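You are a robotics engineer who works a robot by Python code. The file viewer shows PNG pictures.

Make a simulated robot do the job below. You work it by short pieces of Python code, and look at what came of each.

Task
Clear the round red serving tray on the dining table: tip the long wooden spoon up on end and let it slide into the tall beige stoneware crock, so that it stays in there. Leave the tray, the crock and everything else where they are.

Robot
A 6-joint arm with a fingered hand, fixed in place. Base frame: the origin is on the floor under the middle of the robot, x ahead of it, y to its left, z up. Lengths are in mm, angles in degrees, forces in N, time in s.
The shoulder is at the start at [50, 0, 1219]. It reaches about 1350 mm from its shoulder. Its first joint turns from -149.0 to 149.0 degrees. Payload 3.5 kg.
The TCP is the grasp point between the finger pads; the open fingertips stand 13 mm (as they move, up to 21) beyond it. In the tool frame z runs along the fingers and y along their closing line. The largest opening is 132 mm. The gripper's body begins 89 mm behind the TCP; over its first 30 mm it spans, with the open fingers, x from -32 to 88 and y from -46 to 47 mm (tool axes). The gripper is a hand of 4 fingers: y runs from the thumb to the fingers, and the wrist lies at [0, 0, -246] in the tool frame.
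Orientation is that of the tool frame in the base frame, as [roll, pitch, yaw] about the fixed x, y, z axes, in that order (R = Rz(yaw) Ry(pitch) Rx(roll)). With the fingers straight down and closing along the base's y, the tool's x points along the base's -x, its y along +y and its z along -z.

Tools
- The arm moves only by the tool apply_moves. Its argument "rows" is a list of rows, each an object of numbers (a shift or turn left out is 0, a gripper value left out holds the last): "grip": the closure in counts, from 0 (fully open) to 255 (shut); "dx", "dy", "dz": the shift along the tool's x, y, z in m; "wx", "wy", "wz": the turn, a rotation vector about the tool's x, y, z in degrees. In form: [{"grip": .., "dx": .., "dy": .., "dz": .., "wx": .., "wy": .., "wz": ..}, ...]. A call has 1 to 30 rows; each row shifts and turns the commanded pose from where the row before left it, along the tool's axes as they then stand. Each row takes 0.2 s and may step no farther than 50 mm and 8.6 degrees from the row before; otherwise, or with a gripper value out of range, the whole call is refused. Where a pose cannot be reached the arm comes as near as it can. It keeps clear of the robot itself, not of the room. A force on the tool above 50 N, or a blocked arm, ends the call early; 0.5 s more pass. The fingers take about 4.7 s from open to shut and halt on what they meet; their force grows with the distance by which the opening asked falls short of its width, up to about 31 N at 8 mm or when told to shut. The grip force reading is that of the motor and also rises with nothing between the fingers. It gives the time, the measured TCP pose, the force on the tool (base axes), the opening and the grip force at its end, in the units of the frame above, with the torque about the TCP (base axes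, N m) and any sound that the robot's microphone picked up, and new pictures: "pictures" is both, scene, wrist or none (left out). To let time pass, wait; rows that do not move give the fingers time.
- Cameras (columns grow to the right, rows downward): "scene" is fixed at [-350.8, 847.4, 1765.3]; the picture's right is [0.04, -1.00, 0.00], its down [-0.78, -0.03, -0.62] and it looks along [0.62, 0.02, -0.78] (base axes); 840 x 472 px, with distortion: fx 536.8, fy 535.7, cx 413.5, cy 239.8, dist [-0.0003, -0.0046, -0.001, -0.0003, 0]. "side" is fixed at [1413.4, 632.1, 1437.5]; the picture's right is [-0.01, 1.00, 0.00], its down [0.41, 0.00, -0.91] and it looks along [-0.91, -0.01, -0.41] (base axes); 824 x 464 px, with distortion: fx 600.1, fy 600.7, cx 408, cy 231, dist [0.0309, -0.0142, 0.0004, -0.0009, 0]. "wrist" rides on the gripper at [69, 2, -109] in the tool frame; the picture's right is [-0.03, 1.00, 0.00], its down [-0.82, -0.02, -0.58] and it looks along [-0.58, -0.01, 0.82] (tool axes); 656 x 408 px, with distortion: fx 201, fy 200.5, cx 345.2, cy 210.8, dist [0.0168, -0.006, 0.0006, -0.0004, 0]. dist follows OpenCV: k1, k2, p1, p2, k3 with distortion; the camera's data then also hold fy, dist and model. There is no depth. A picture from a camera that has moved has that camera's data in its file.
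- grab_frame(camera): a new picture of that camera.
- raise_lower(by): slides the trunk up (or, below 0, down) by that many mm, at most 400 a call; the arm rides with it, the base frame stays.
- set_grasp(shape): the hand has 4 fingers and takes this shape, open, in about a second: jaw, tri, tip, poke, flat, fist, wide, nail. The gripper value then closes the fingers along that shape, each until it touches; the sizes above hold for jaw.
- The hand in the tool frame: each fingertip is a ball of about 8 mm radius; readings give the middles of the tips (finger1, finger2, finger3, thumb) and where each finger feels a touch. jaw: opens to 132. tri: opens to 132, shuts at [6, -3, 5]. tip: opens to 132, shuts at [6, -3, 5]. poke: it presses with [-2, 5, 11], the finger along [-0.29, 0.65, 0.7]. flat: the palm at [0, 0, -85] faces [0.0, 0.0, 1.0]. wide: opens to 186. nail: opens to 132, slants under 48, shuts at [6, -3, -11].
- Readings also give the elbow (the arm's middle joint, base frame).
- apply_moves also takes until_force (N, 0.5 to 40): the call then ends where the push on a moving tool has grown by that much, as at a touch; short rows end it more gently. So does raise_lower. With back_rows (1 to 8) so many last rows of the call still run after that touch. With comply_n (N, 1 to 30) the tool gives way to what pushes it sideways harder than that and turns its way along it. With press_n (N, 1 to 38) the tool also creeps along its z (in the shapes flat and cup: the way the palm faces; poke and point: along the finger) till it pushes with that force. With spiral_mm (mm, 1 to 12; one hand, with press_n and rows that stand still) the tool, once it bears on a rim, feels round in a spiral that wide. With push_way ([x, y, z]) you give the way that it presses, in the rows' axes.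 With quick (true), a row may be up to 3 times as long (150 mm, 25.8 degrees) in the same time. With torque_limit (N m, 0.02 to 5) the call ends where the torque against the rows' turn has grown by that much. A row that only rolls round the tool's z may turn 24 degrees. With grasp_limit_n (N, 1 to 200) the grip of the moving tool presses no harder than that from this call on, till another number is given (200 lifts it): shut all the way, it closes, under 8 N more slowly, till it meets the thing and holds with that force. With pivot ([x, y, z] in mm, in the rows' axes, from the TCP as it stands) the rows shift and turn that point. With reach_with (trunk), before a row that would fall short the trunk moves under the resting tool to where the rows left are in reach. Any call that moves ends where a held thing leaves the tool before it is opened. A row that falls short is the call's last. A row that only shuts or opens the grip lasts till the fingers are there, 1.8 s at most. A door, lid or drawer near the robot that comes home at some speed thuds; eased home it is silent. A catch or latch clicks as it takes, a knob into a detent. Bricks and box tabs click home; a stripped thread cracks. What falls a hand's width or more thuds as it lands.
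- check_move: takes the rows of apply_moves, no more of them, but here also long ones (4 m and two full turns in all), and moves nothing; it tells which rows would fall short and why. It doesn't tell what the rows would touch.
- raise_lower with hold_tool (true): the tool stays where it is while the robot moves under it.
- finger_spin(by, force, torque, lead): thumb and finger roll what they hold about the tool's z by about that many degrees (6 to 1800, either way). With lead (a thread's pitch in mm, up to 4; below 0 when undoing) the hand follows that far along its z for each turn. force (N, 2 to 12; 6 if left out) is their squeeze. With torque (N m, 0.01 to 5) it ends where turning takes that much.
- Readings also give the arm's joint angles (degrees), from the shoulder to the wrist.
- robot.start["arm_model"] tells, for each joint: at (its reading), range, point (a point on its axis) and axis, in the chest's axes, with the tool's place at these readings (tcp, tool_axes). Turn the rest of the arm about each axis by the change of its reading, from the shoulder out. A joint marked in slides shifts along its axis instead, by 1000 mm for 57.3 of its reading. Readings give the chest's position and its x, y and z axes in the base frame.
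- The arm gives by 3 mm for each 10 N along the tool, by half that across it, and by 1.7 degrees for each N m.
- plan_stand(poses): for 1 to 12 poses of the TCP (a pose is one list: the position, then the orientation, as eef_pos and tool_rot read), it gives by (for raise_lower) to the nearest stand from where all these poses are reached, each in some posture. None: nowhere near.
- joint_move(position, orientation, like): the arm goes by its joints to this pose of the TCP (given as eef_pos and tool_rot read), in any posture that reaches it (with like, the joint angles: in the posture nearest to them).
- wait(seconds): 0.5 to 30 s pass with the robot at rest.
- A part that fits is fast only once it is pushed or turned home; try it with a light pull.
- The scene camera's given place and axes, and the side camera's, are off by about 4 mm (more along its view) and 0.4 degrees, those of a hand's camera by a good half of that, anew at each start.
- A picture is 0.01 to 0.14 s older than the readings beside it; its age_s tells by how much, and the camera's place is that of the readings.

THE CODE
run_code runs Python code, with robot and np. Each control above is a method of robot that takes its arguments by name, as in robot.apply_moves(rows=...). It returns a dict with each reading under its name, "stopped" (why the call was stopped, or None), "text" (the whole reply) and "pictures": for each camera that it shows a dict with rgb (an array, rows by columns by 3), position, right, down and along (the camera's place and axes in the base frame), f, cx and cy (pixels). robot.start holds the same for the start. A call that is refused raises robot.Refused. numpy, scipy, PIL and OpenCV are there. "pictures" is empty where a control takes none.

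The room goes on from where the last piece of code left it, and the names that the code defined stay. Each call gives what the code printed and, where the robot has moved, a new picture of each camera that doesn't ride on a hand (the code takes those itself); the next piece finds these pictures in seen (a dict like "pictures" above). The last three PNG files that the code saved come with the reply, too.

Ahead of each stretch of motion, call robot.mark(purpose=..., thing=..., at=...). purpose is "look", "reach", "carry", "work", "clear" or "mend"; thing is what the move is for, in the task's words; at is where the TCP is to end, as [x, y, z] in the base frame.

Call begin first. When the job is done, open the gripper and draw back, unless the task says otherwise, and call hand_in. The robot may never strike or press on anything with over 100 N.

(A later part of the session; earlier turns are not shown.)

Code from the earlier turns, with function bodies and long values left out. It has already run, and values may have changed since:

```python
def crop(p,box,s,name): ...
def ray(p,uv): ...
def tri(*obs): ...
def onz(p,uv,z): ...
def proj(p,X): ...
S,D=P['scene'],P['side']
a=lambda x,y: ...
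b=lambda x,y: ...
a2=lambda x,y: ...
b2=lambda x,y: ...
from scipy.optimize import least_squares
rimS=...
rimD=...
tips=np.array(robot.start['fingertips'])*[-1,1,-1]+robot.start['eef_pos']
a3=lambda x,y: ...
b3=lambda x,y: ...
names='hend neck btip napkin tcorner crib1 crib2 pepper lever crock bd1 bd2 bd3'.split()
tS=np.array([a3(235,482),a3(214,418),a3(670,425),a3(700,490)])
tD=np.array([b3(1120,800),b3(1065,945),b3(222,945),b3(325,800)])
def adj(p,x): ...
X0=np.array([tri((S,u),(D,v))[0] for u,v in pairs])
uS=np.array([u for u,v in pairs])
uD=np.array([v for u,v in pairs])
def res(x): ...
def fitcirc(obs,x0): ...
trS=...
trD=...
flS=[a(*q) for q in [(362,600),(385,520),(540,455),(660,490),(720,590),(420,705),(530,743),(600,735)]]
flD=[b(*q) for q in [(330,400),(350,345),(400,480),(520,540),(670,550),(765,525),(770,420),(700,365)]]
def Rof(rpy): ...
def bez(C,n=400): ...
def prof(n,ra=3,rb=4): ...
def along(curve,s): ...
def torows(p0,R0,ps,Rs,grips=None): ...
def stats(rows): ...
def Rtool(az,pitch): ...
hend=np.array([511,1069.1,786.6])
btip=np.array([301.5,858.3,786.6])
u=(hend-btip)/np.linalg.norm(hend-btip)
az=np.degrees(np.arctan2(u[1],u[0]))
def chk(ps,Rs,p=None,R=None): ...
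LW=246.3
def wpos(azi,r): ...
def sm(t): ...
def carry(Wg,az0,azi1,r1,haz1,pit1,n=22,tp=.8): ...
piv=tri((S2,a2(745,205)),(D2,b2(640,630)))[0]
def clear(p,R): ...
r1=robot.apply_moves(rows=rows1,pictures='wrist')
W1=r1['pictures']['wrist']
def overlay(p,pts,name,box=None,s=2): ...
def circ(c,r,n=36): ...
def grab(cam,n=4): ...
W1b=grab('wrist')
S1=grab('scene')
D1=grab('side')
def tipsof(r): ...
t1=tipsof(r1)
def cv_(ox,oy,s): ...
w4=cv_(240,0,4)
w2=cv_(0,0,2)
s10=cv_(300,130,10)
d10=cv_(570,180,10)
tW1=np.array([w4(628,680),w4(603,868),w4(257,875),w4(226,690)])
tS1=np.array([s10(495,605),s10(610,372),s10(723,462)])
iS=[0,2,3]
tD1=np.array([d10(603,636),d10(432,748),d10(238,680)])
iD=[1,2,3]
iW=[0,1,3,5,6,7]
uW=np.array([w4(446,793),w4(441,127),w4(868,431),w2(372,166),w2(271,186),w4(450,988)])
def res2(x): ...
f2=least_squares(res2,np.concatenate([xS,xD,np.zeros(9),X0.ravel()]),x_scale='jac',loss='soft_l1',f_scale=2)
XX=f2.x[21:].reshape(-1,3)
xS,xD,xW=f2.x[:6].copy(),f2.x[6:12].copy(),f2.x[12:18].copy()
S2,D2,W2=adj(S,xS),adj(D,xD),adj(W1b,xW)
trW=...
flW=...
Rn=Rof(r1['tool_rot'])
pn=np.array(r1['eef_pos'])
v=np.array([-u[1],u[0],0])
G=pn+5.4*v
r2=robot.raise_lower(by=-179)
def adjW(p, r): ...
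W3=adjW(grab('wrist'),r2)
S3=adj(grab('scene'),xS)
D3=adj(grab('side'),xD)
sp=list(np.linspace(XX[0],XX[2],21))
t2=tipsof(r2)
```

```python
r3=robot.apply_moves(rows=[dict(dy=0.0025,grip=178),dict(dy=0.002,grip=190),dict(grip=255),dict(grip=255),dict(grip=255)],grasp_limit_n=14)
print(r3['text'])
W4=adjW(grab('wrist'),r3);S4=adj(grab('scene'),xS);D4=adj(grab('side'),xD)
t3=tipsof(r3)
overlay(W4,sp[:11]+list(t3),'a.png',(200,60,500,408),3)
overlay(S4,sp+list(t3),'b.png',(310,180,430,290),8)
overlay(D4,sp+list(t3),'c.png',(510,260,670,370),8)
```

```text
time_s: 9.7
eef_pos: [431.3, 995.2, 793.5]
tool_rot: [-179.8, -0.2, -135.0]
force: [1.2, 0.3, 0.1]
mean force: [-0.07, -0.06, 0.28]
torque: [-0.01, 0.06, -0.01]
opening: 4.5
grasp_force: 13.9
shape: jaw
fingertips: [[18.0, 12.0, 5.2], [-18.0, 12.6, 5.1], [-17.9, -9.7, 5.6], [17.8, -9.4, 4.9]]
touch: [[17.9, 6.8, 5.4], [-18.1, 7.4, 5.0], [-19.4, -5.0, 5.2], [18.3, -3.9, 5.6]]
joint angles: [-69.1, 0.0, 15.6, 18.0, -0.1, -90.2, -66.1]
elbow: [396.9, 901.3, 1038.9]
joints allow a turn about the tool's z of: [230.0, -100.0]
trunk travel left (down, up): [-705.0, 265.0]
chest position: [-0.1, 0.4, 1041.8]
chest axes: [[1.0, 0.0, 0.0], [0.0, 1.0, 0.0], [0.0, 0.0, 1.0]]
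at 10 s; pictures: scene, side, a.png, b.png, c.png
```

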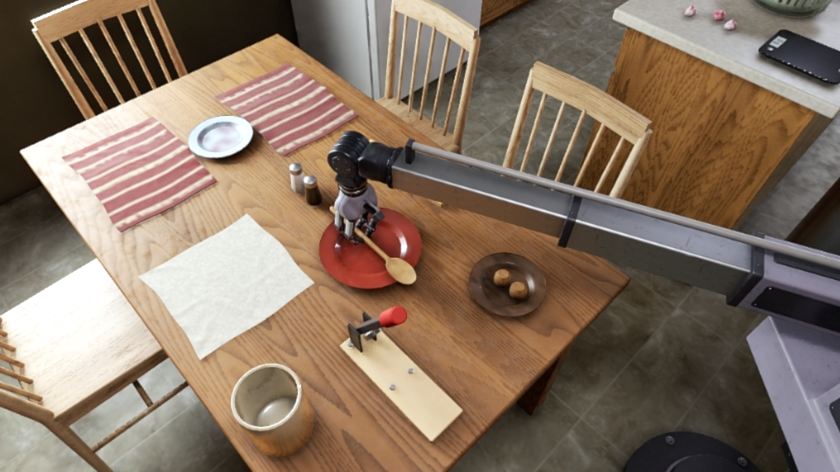

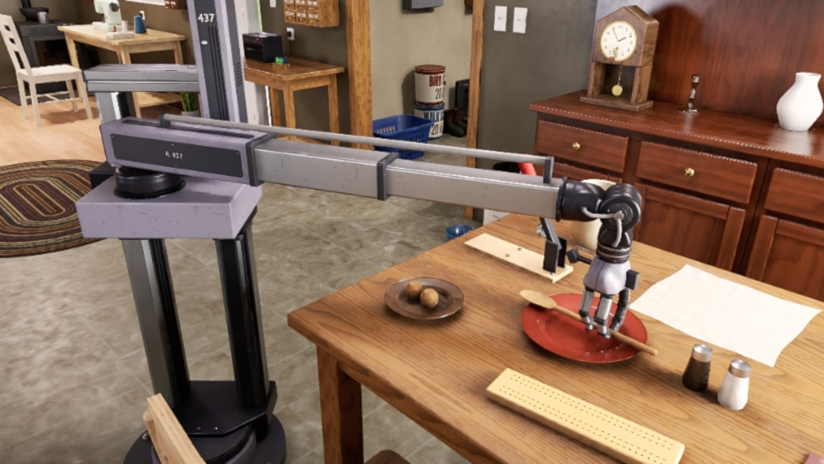

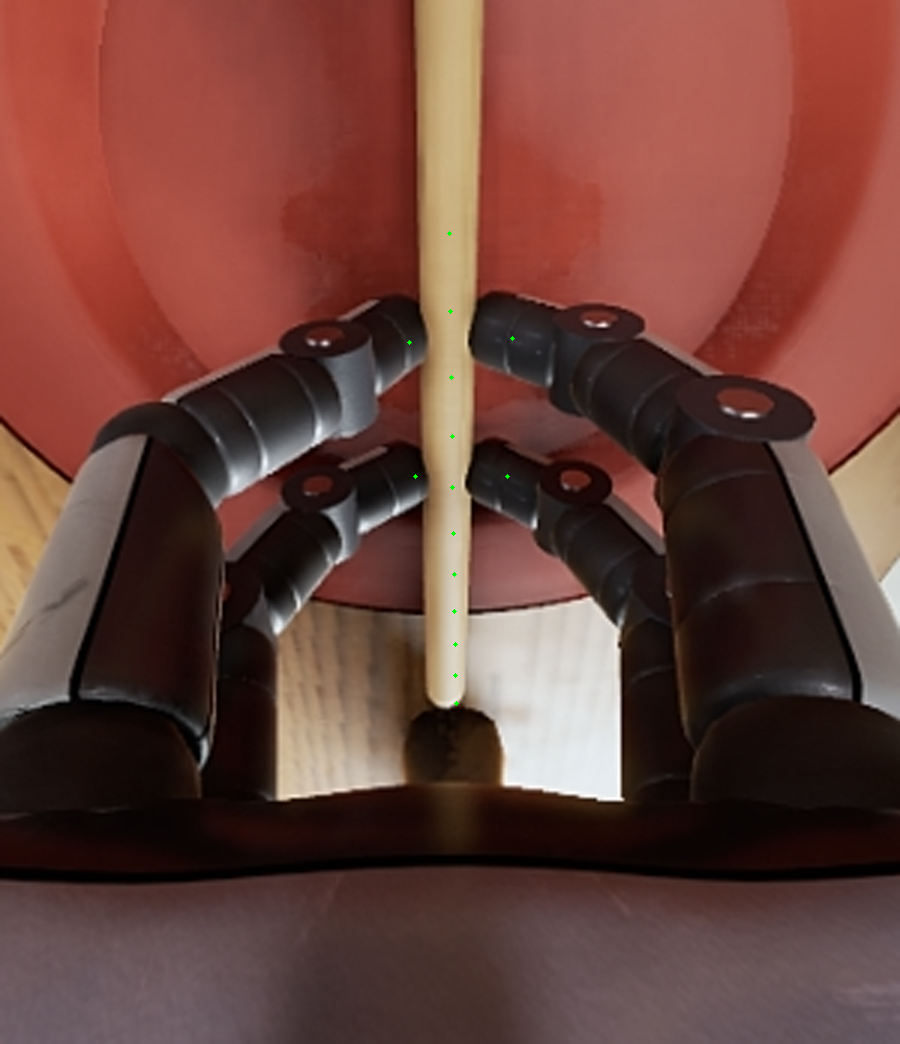

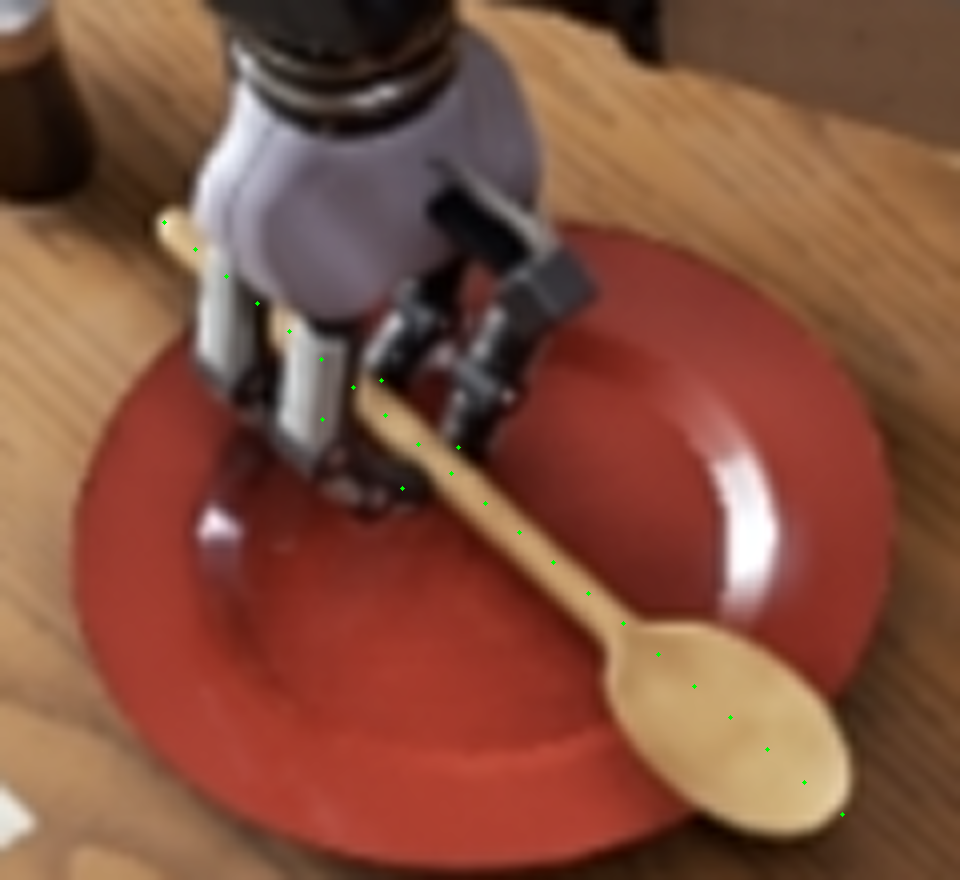

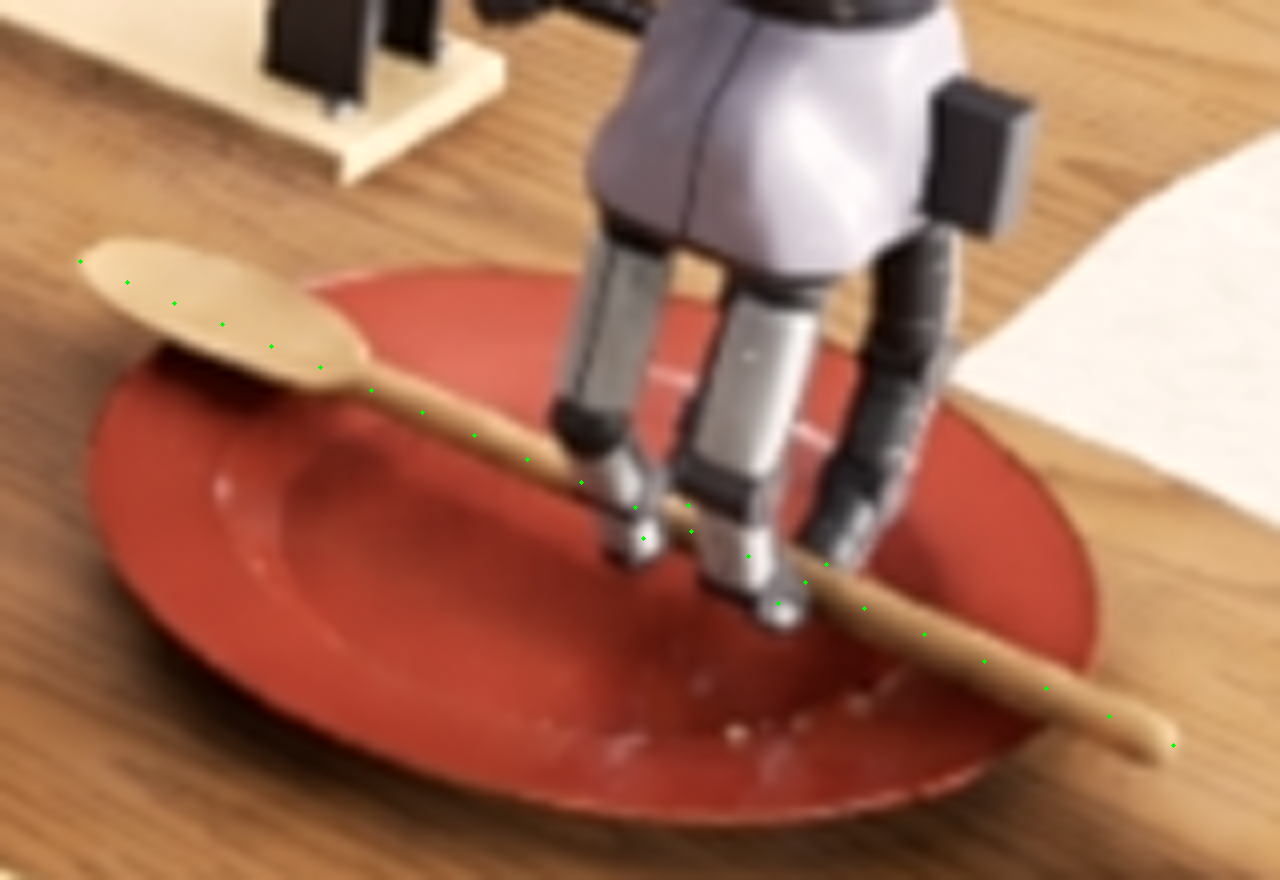

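```python
C=np.array([-16.5,1100,912.])
robot.mark(purpose='carry',thing='long wooden spoon',at=[-14.,1112.,965.])
r4=robot.raise_lower(by=155)
print(r4['text'])
W5=adjW(grab('wrist'),r4);S5=adj(grab('scene'),xS);D5=adj(grab('side'),xD)
def spoonpts(r,n=11): return list(Rof(r['tool_rot']).apply(np.linspace([-110,0,4],[188,2,4],n))+r['eef_pos'])
overlay(W5,spoonpts(r4)[:6],'a.png',(200,0,500,408),2)
overlay(S5,spoonpts(r4),'b.png',(290,120,430,250),7)
overlay(D5,spoonpts(r4),'c.png',(510,190,690,310),7)
```

```text
time_s: 11.8
eef_pos: [430.1, 994.3, 950.2]
tool_rot: [-179.8, 0.0, -135.0]
force: [-0.1, -0.2, 0.4]
torque: [-0.02, 0.0, 0.01]
opening: 4.4
grasp_force: 13.6
shape: jaw
fingertips: [[18.0, 12.0, 5.2], [-18.0, 12.6, 5.1], [-17.9, -9.7, 5.6], [17.8, -9.4, 4.9]]
touch: [[18.2, 7.0, 5.1], [-17.8, 7.8, 4.7], [-19.1, -5.2, 5.3], [17.8, -3.3, 6.0]]
joint angles: [-69.1, 0.0, 15.6, 17.9, -0.2, -90.1, -66.0]
elbow: [396.1, 900.5, 1196.6]
trunk travel left (down, up): [-860.0, 110.0]
chest position: [0.1, -1.4, 1196.7]
chest axes: [[1.0, 0.0, 0.0001], [0.0, 1.0, 0.0003], [-0.0001, -0.0003, 1.0]]
at 12 s; pictures: scene, side, a.png, b.png, c.png
```

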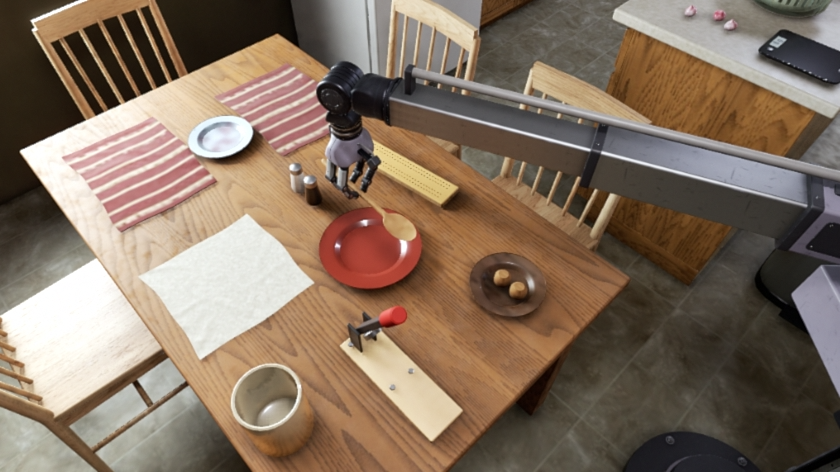

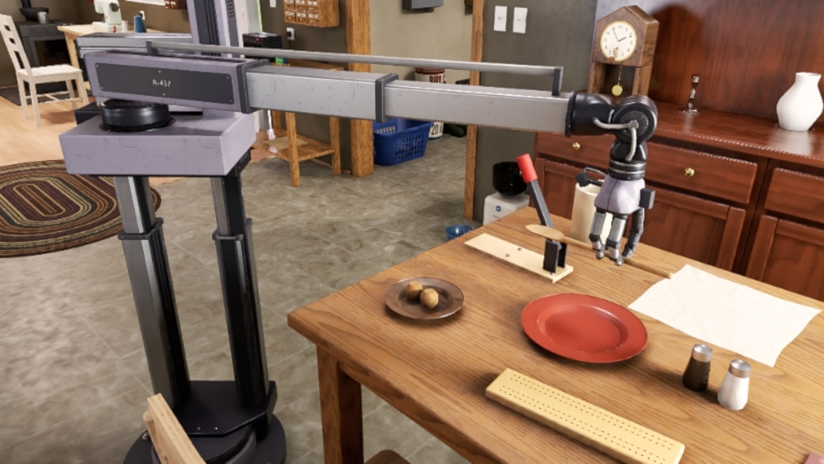

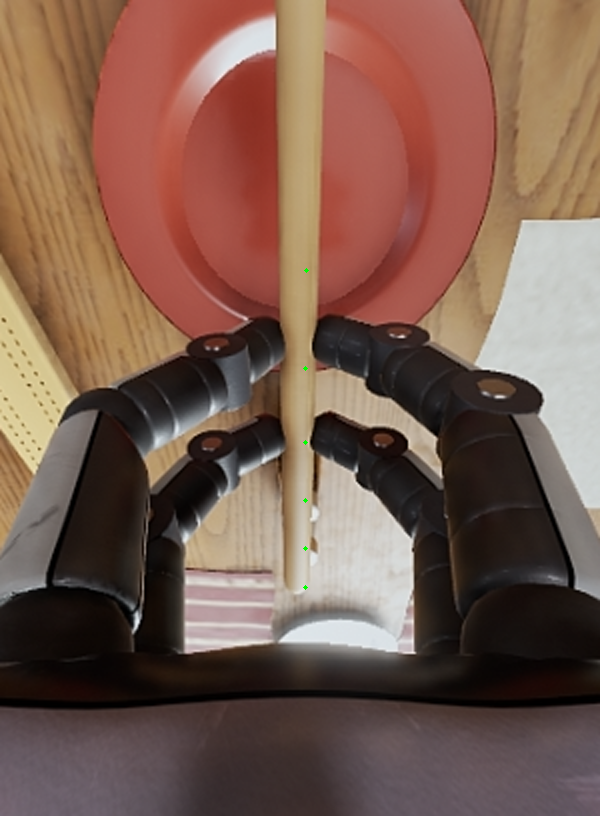

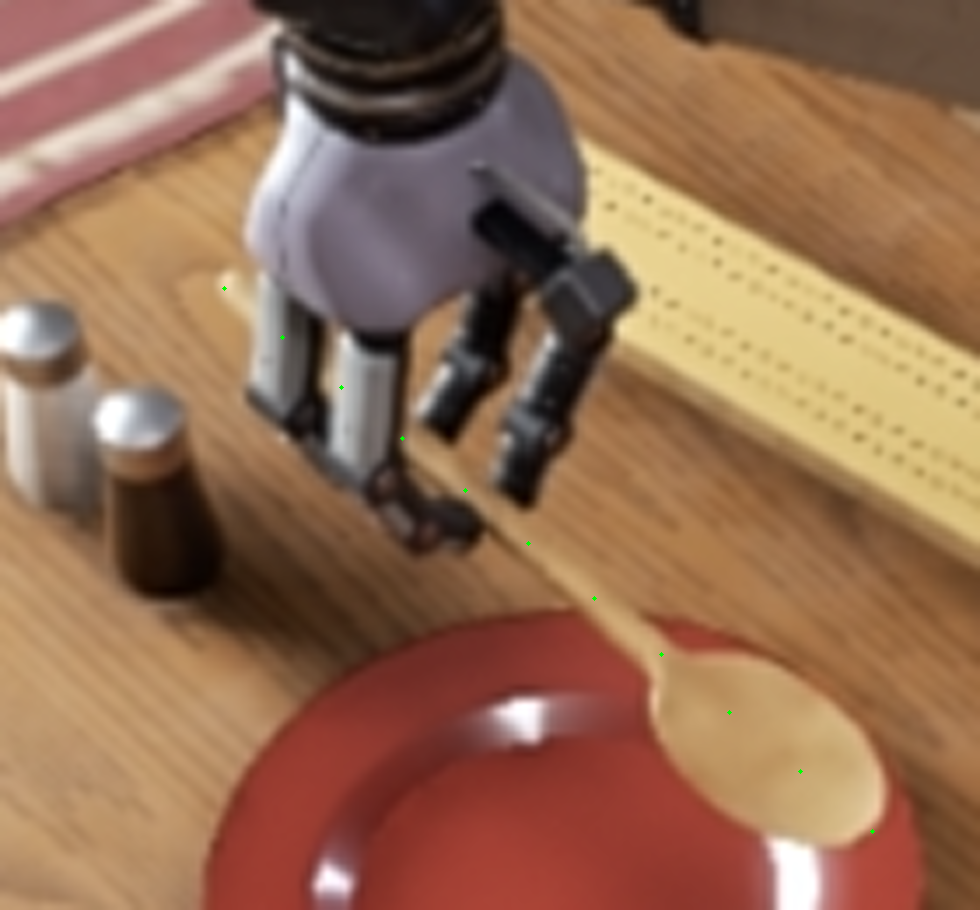

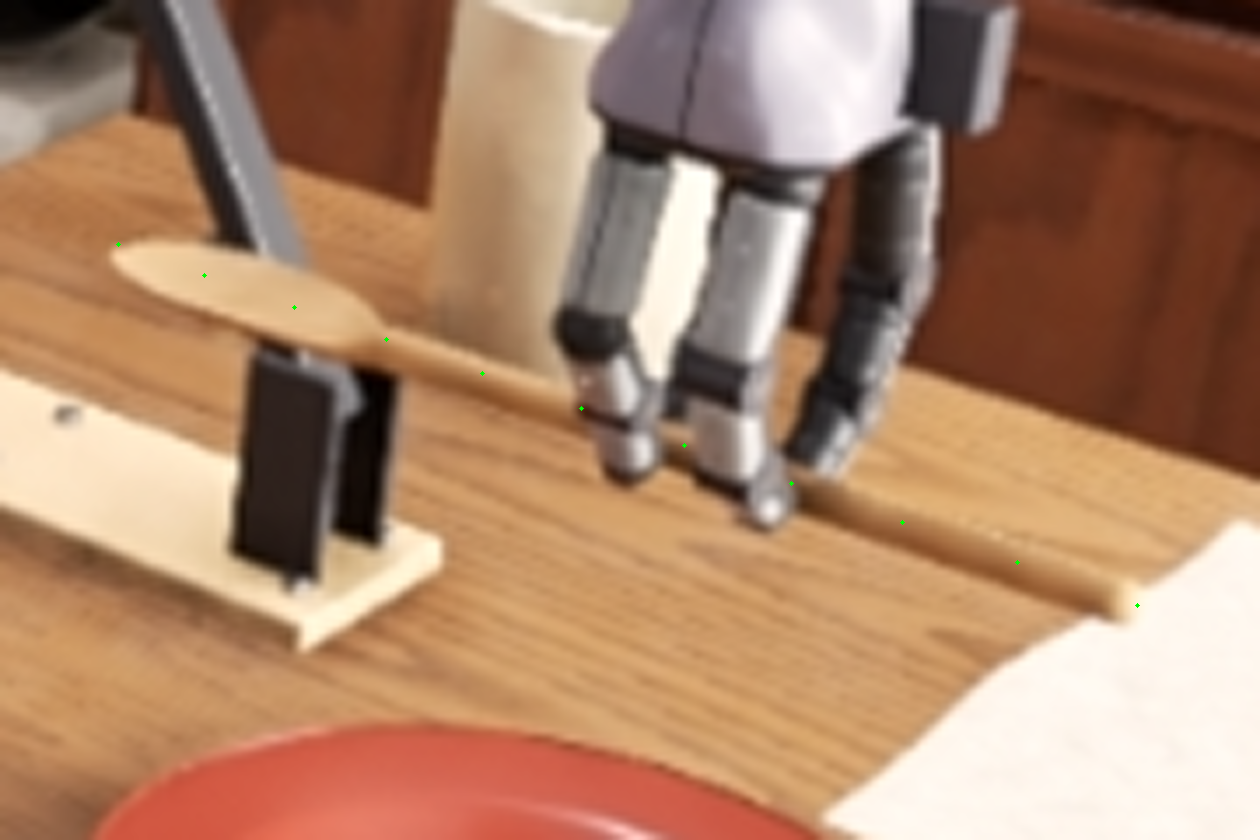

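```python
lever=np.linspace(XX[8],piv+[-5,-4,0],30)
p4=np.array(r4['eef_pos']);R4=Rtool(az,0)
Wg=p4-R4.apply([0,0,LW]);PIT=80
def tiperr(x):
    R=Rtool(x[1],PIT);w=wpos(95.3,x[0]);t=w+R.apply([188,1,LW+6])
    uu=np.array([np.cos(np.radians(x[1])),np.sin(np.radians(x[1]))])
    return t[:2]-(C[:2]-14*uu)
sol=least_squares(tiperr,[876,85]).x;print(sol)
P_,R_=carry(Wg,az,95.3,sol[0],sol[1],PIT,n=24,tp=.79)
rows2=torows(p4,R4,P_,R_);print(stats(rows2),robot.check_move(rows=rows2)['text'])
for p,R in zip(P_,R_): print(p.round(0),(p+R.apply([188,1,6])).round(0),clear(p,R))
print(clear(p-[0,0,190],R))
```

```text
[874.35796472  86.19210256]
(np.float64(34.03324657682542), np.float64(5.623536035341398)) every row is in reach
fingertips at the last pose, as now bent (base frame): [[-26.0, 1116.0, 1134.0], [-26.0, 1122.0, 1169.0], [-4.0, 1121.0, 1169.0], [-5.0, 1114.0, 1134.0]]
[427. 998. 950.] [296. 864. 940.] [150. 229. 281.]
[ 422. 1004.  951.] [293. 868. 932.] [144. 221. 271.]
[ 413. 1014.  952.] [289. 876. 921.] [136. 210. 258.]
[ 400. 1027.  956.] [284. 887. 909.] [124. 195. 240.]
[ 385. 1041.  962.] [278. 900. 898.] [113. 181. 223.]
[ 369. 1054.  970.] [271. 915. 891.] [101. 169. 207.]
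[ 352. 1067.  980.] [264. 930. 885.] [ 91. 157. 191.]
[ 334. 1079.  991.] [255. 947. 882.] [ 81. 144. 174.]
[ 313. 1089. 1004.] [245. 964. 882.] [ 74. 130. 158.]
[ 292. 1099. 1019.] [234. 981. 884.] [ 69. 117. 143.]
[ 269. 1107. 1035.] [221. 999. 889.] [ 69. 106. 130.]
[ 245. 1114. 1052.] [ 206. 1016.  896.] [ 75.  96. 119.]
[ 219. 1118. 1071.] [ 189. 1033.  906.] [ 85.  89. 112.]
[ 193. 1121. 1091.] [ 170. 1049.  918.] [ 97.  85. 107.]
[ 166. 1121. 1111.] [ 150. 1063.  933.] [110.  82. 103.]
[ 139. 1119. 1128.] [ 127. 1074.  946.] [120.  80. 102.]
[ 112. 1117. 1141.] [ 104. 1081.  956.] [129.  79. 102.]
[  85. 1116. 1149.] [  80. 1086.  964.] [136.  78. 102.]
[  60. 1114. 1154.] [  55. 1088.  968.] [144.  77. 102.]
[  35. 1114. 1154.] [  31. 1088.  968.] [150.  78. 101.]
[  15. 1114. 1154.] [  12. 1087.  968.] [158.  82. 103.]
[   0. 1113. 1154.] [  -3. 1087.  968.] [164.  86. 106.]
[ -10. 1113. 1154.] [ -13. 1086.  968.] [168.  90. 108.]
[ -15. 1113. 1154.] [ -17. 1086.  968.] [170.  92. 110.]
[166.  75.  31.]
at 12 s; pictures: scene, side
```

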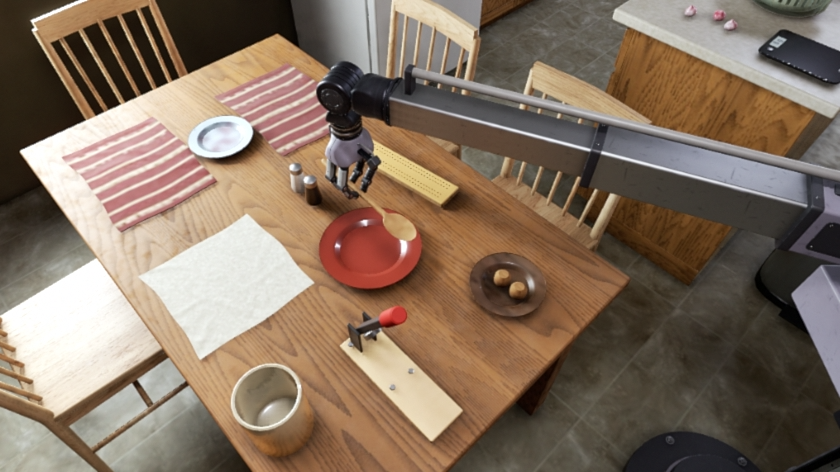

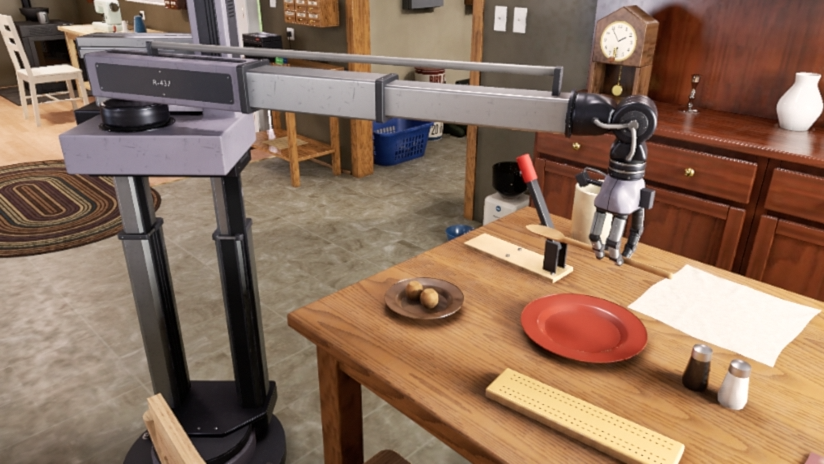

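```python
r5=robot.apply_moves(rows=rows2)
print(r5['text'])
W6=adjW(grab('wrist'),r5);S6=adj(grab('scene'),xS);D6=adj(grab('side'),xD)
overlay(W6,spoonpts(r5)[:6],'a.png',None,1)
overlay(S6,spoonpts(r5)+circ(C,59),'b.png',(100,290,440,472),4)
overlay(D6,spoonpts(r5)+circ(C,59),'c.png',(420,20,680,260),5)
print(spoonpts(r5)[-1])
```

```text
time_s: 17.0
eef_pos: [-15.1, 1112.2, 1152.2]
tool_rot: [-179.9, 80.0, -93.8]
force: [0.5, 0.1, -0.7]
torque: [0.01, 0.01, 0.0]
opening: 4.8
grasp_force: 14.0
shape: jaw
fingertips: [[18.0, 12.0, 5.2], [-18.0, 12.6, 5.1], [-17.9, -9.7, 5.6], [18.9, -9.3, 5.0]]
touch: [[18.5, 7.4, 5.1], [-17.7, 7.3, 4.9], [-19.4, -4.4, 5.2], [17.7, -4.3, 6.6]]
joint angles: [-95.3, 0.0, 10.3, 12.3, -42.2, -13.6, -47.0]
elbow: [-20.9, 771.4, 1193.2]
joints allow a turn about the tool's z of: [220.0, -120.0]
trunk travel left (down, up): [-860.0, 110.0]
chest position: [-0.2, -0.1, 1194.1]
chest axes: [[1.0, 0.0, 0.0], [0.0, 1.0, 0.0], [0.0, 0.0, 1.0]]
[ -18.9909066  1083.69199504  966.36094463]
at 17 s; pictures: scene, side, a.png, b.png, c.png
```

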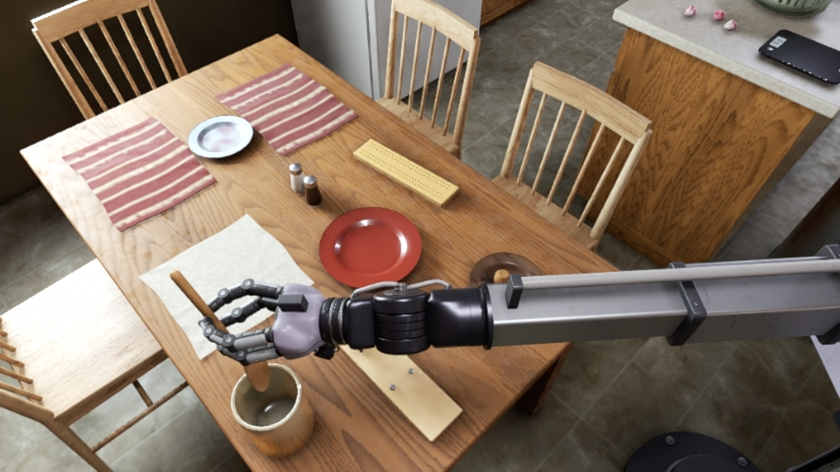

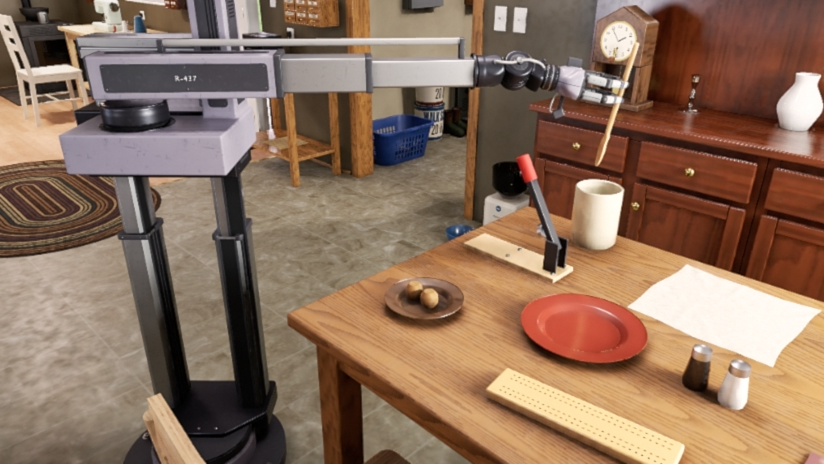

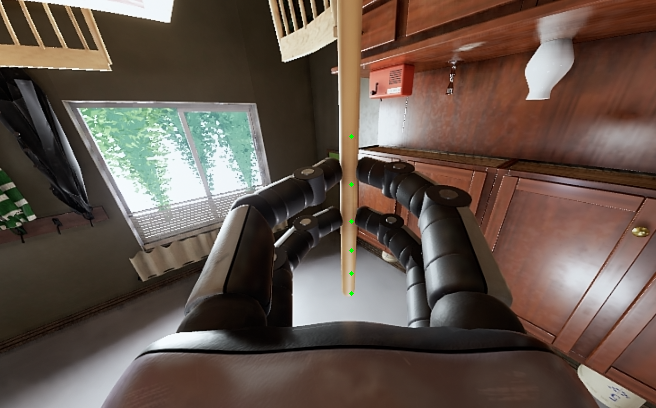

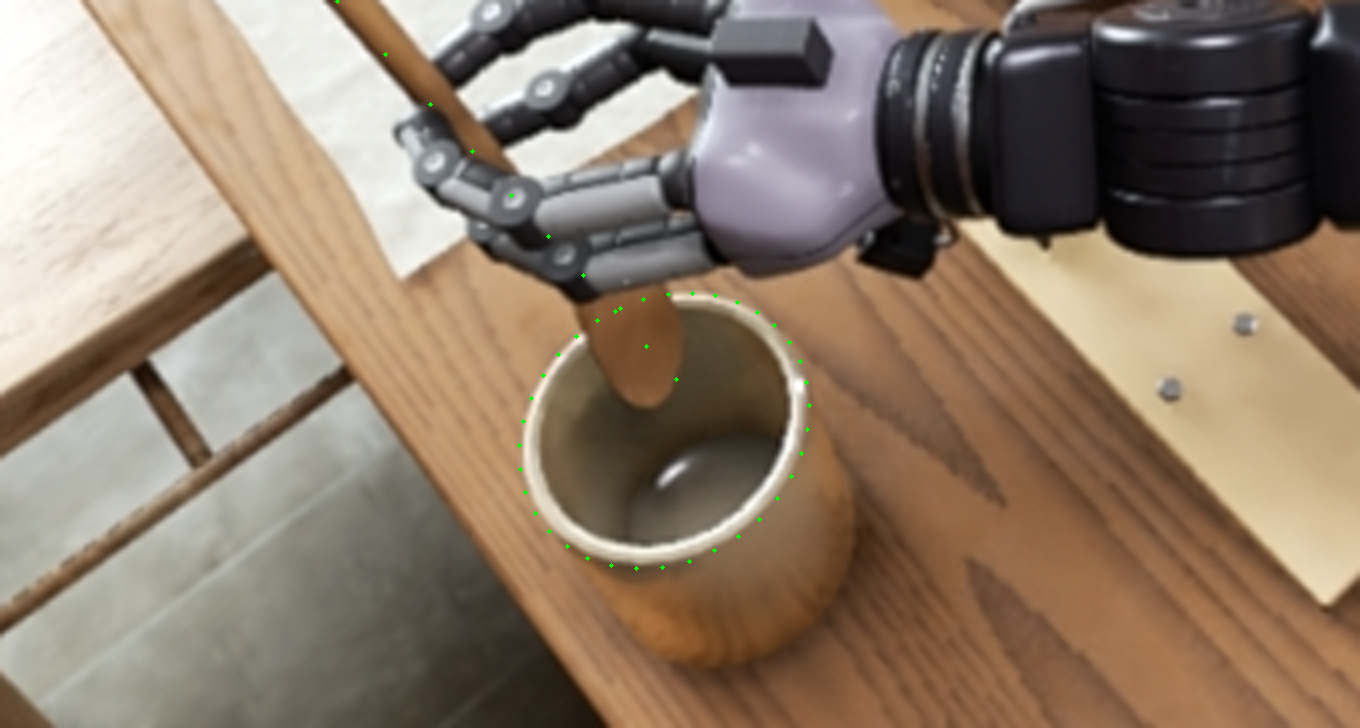

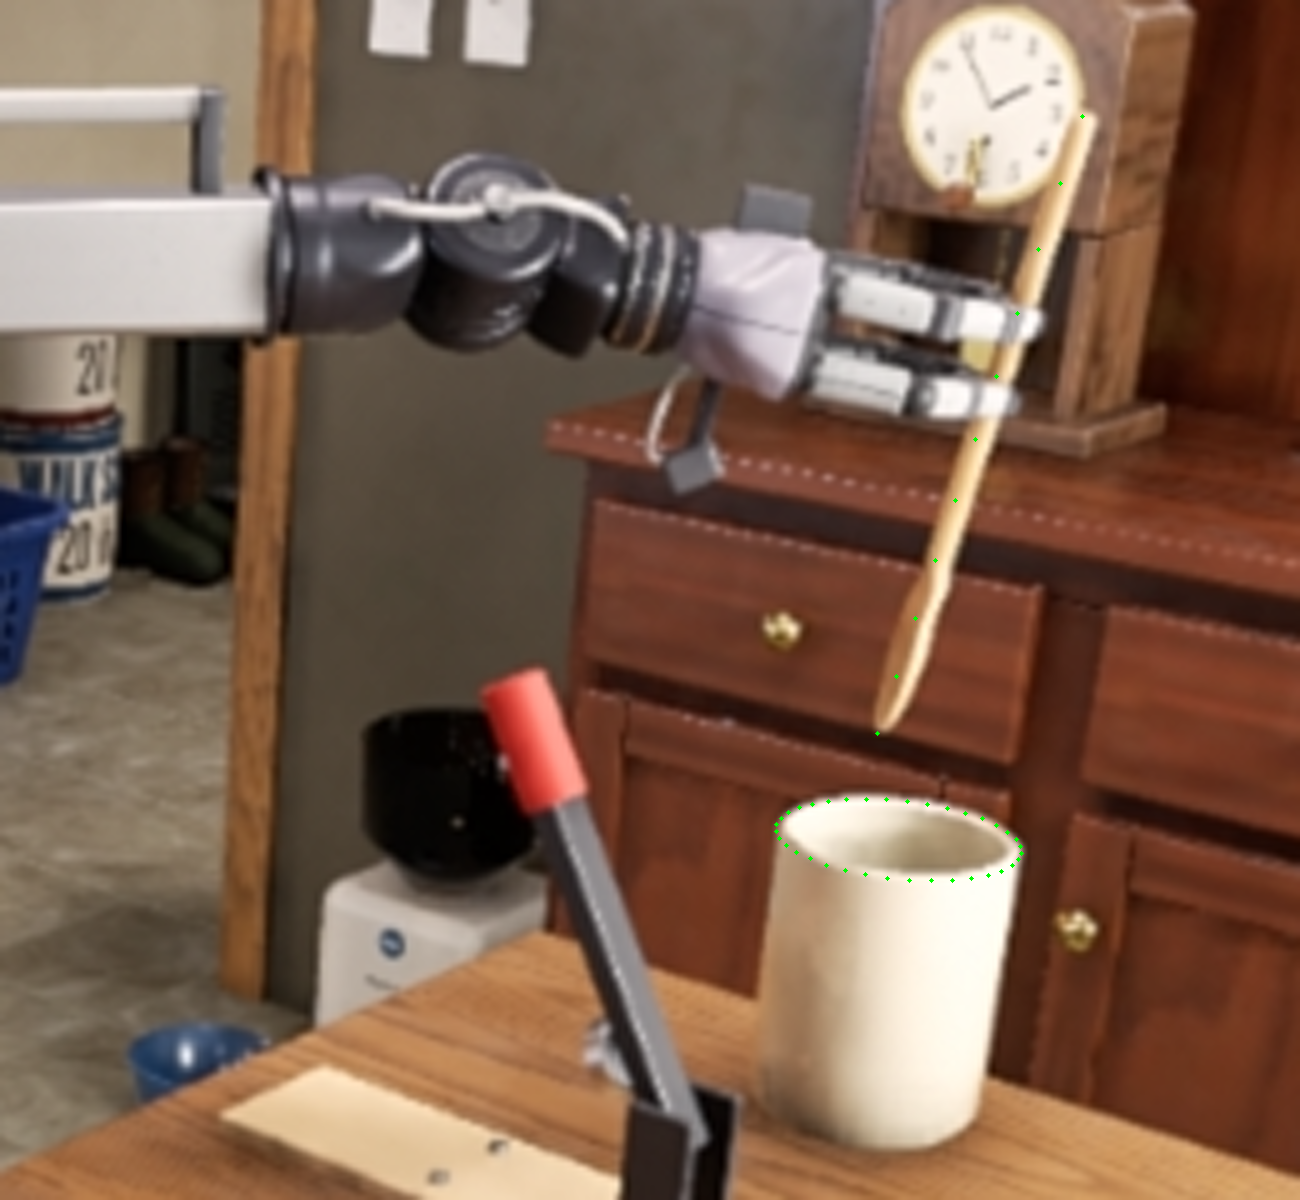

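```python
s4=cv_(100,290,4);d5=cv_(420,20,5)
tip=tri((S6,s4(655,406)),(D6,d5(884,731)));top=tri((S6,(175,273)),(D6,d5(1088,113)))
print(tip,top,np.linalg.norm(tip[0]-top[0]))
R5=Rof(r5['tool_rot']);p5=np.array(r5['eef_pos'])
print(R5.inv().apply(tip[0]-p5),R5.inv().apply(top[0]-p5))
print('cable hub',tri((S6,(402,285)),(D6,d5(500,200))))
inner=[a2(*q) for q in [(125,560),(150,480),(230,405),(320,385),(400,415),(438,500),(415,590),(340,668),(250,686),(160,650)]]
X=np.array([onz(S2,q,911) for q in inner])[:,:2]
print(least_squares(lambda c:np.linalg.norm(X-c[:2],axis=1)-c[2],[*X.mean(0),50]).x)
print('bowl w',np.linalg.norm(onz(S2,a(775,672),791)-onz(S2,a(680,768),791)))
crop(S6,(150,250,560,400),3,'a.png')
print('lever top lateral',(XX[8][:2]-[50,0])@[np.sin(np.radians(95.3)),-np.cos(np.radians(95.3))])
```

```text
(array([ -29.4, 1090.2,  964. ]), [0.1, 0.1]) (array([  -9. , 1133.9, 1260.3]), [2.3, 2.3]) 300.19916722069695
[189.31724935  12.82819434  10.10675651] [-110.28780001   -4.64328933    2.95821447]
cable hub (array([   3.4,  872.2, 1225.4]), [0.8, 0.8])
[ -15.86460708 1099.66330632   51.50667723]
bowl w 55.54043572029302
lever top lateral 109.8029393168371
at 17 s; pictures: a.png
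```

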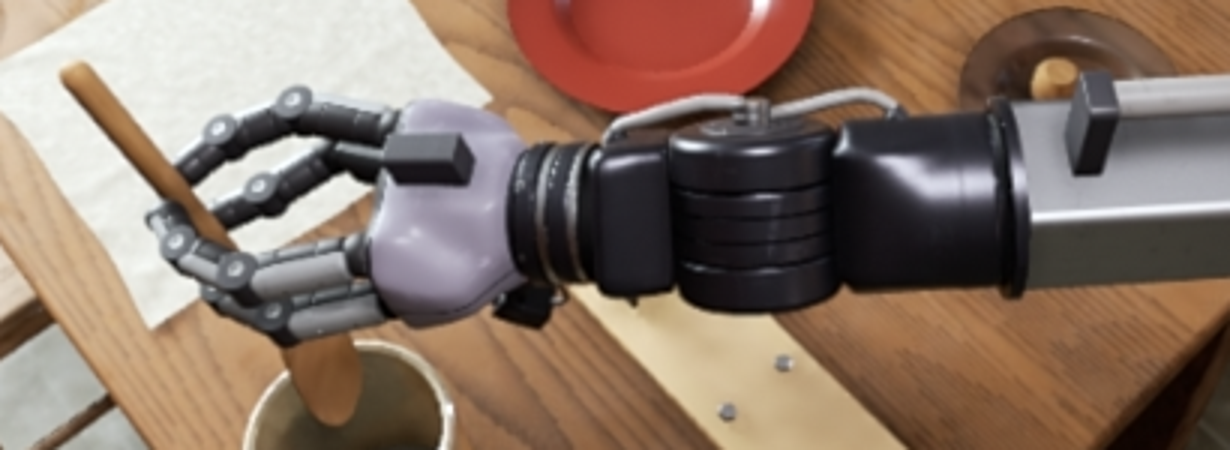

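```python
overlay(S6,circ([-16,1099.7,768],49,60),'a.png',(220,350,330,465),9)
overlay(S6,circ([-16,1099.7,780],49,60),'b.png',(220,350,330,465),9)
overlay(D6,circ([-16,1099.7,760],57,60),'c.png',(560,170,640,260),9)
```

```text
at 17 s; pictures: a.png, b.png, c.png
```

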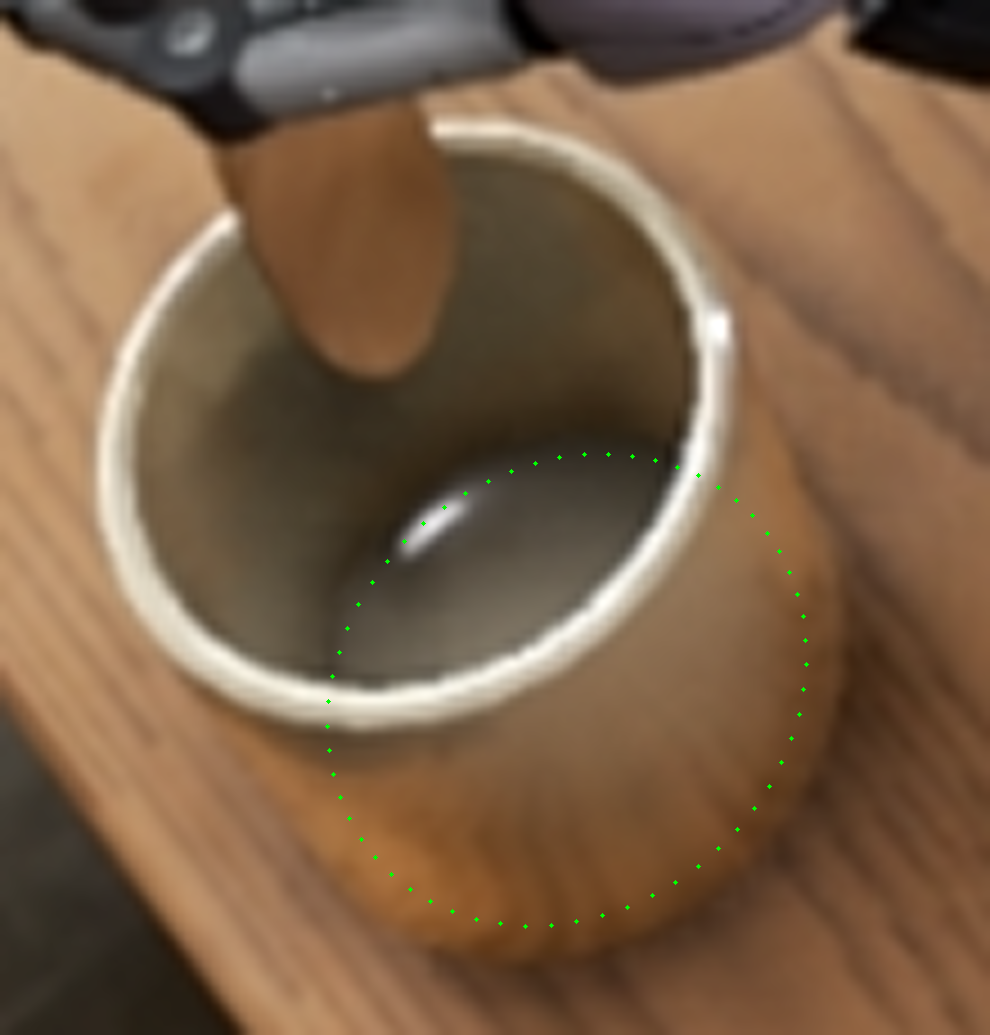

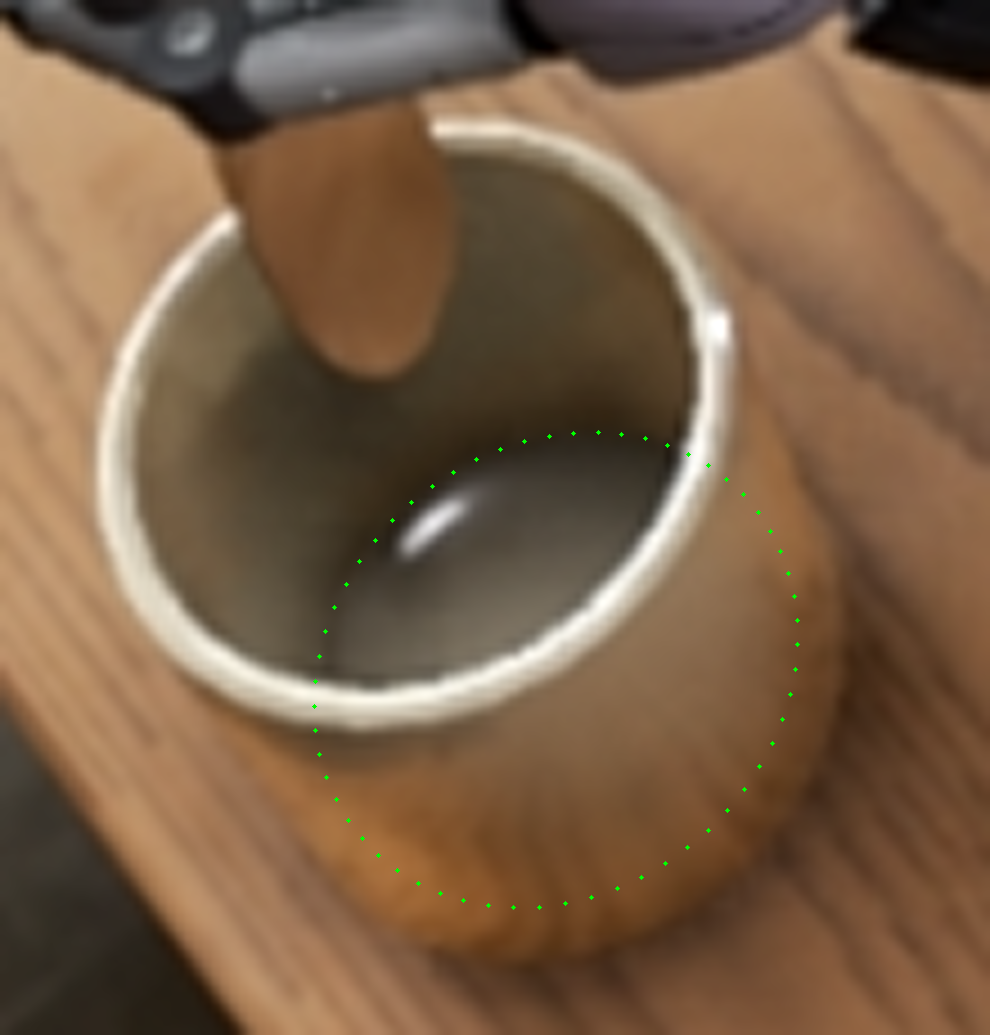

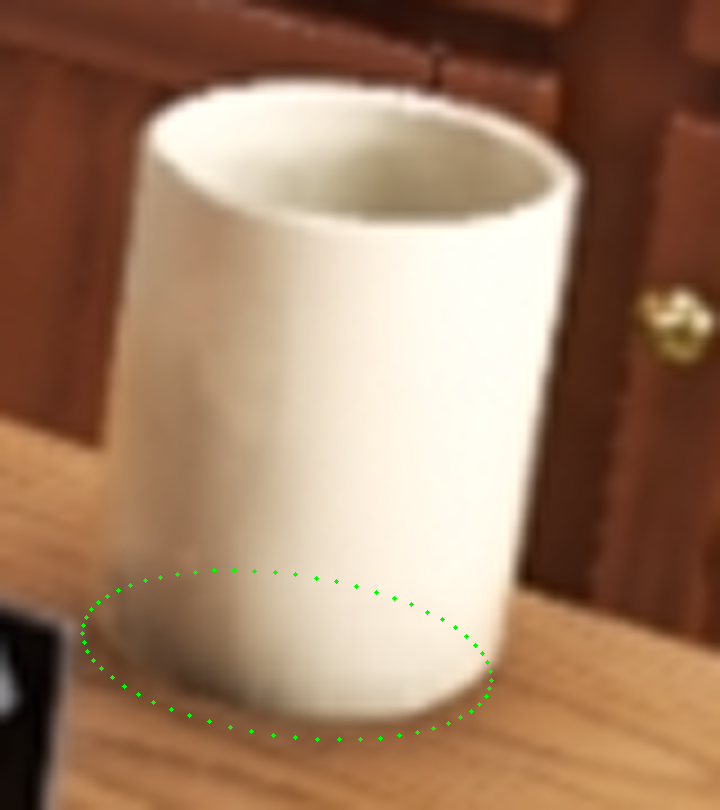

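```python
robot.mark(purpose='carry',thing='long wooden spoon',at=[-15.,1112.,967.])
r6=robot.raise_lower(by=-185)
print(r6['text'])
S7=adj(grab('scene'),xS);D7=adj(grab('side'),xD)
overlay(S7,circ(C,59),'b.png',(170,290,470,472),4)
overlay(D7,circ(C,59)+[XX[8]],'c.png',(420,80,680,290),5)
```

```text
time_s: 19.6
eef_pos: [-12.9, 1113.0, 967.0]
tool_rot: [-179.8, 80.0, -93.7]
force: [-0.6, 0.2, -0.6]
torque: [0.0, 0.03, -0.04]
opening: 4.8
grasp_force: 14.3
shape: jaw
fingertips: [[18.0, 12.0, 5.2], [-18.0, 12.6, 5.1], [-17.9, -9.7, 5.6], [18.9, -9.3, 5.0]]
touch: [[17.9, 7.0, 5.2], [-18.5, 6.9, 5.1], [-18.5, -4.8, 4.7], [18.4, -4.0, 6.5]]
joint angles: [-95.3, 0.0, 10.3, 12.3, -42.1, -13.5, -47.2]
elbow: [-19.5, 768.5, 1011.9]
trunk travel left (down, up): [-675.0, 295.0]
chest position: [-0.6, -0.1, 1010.8]
chest axes: [[1.0, 0.0, 0.0], [0.0, 1.0, -0.0001], [0.0, 0.0001, 1.0]]
at 20 s; pictures: scene, side, b.png, c.png
```

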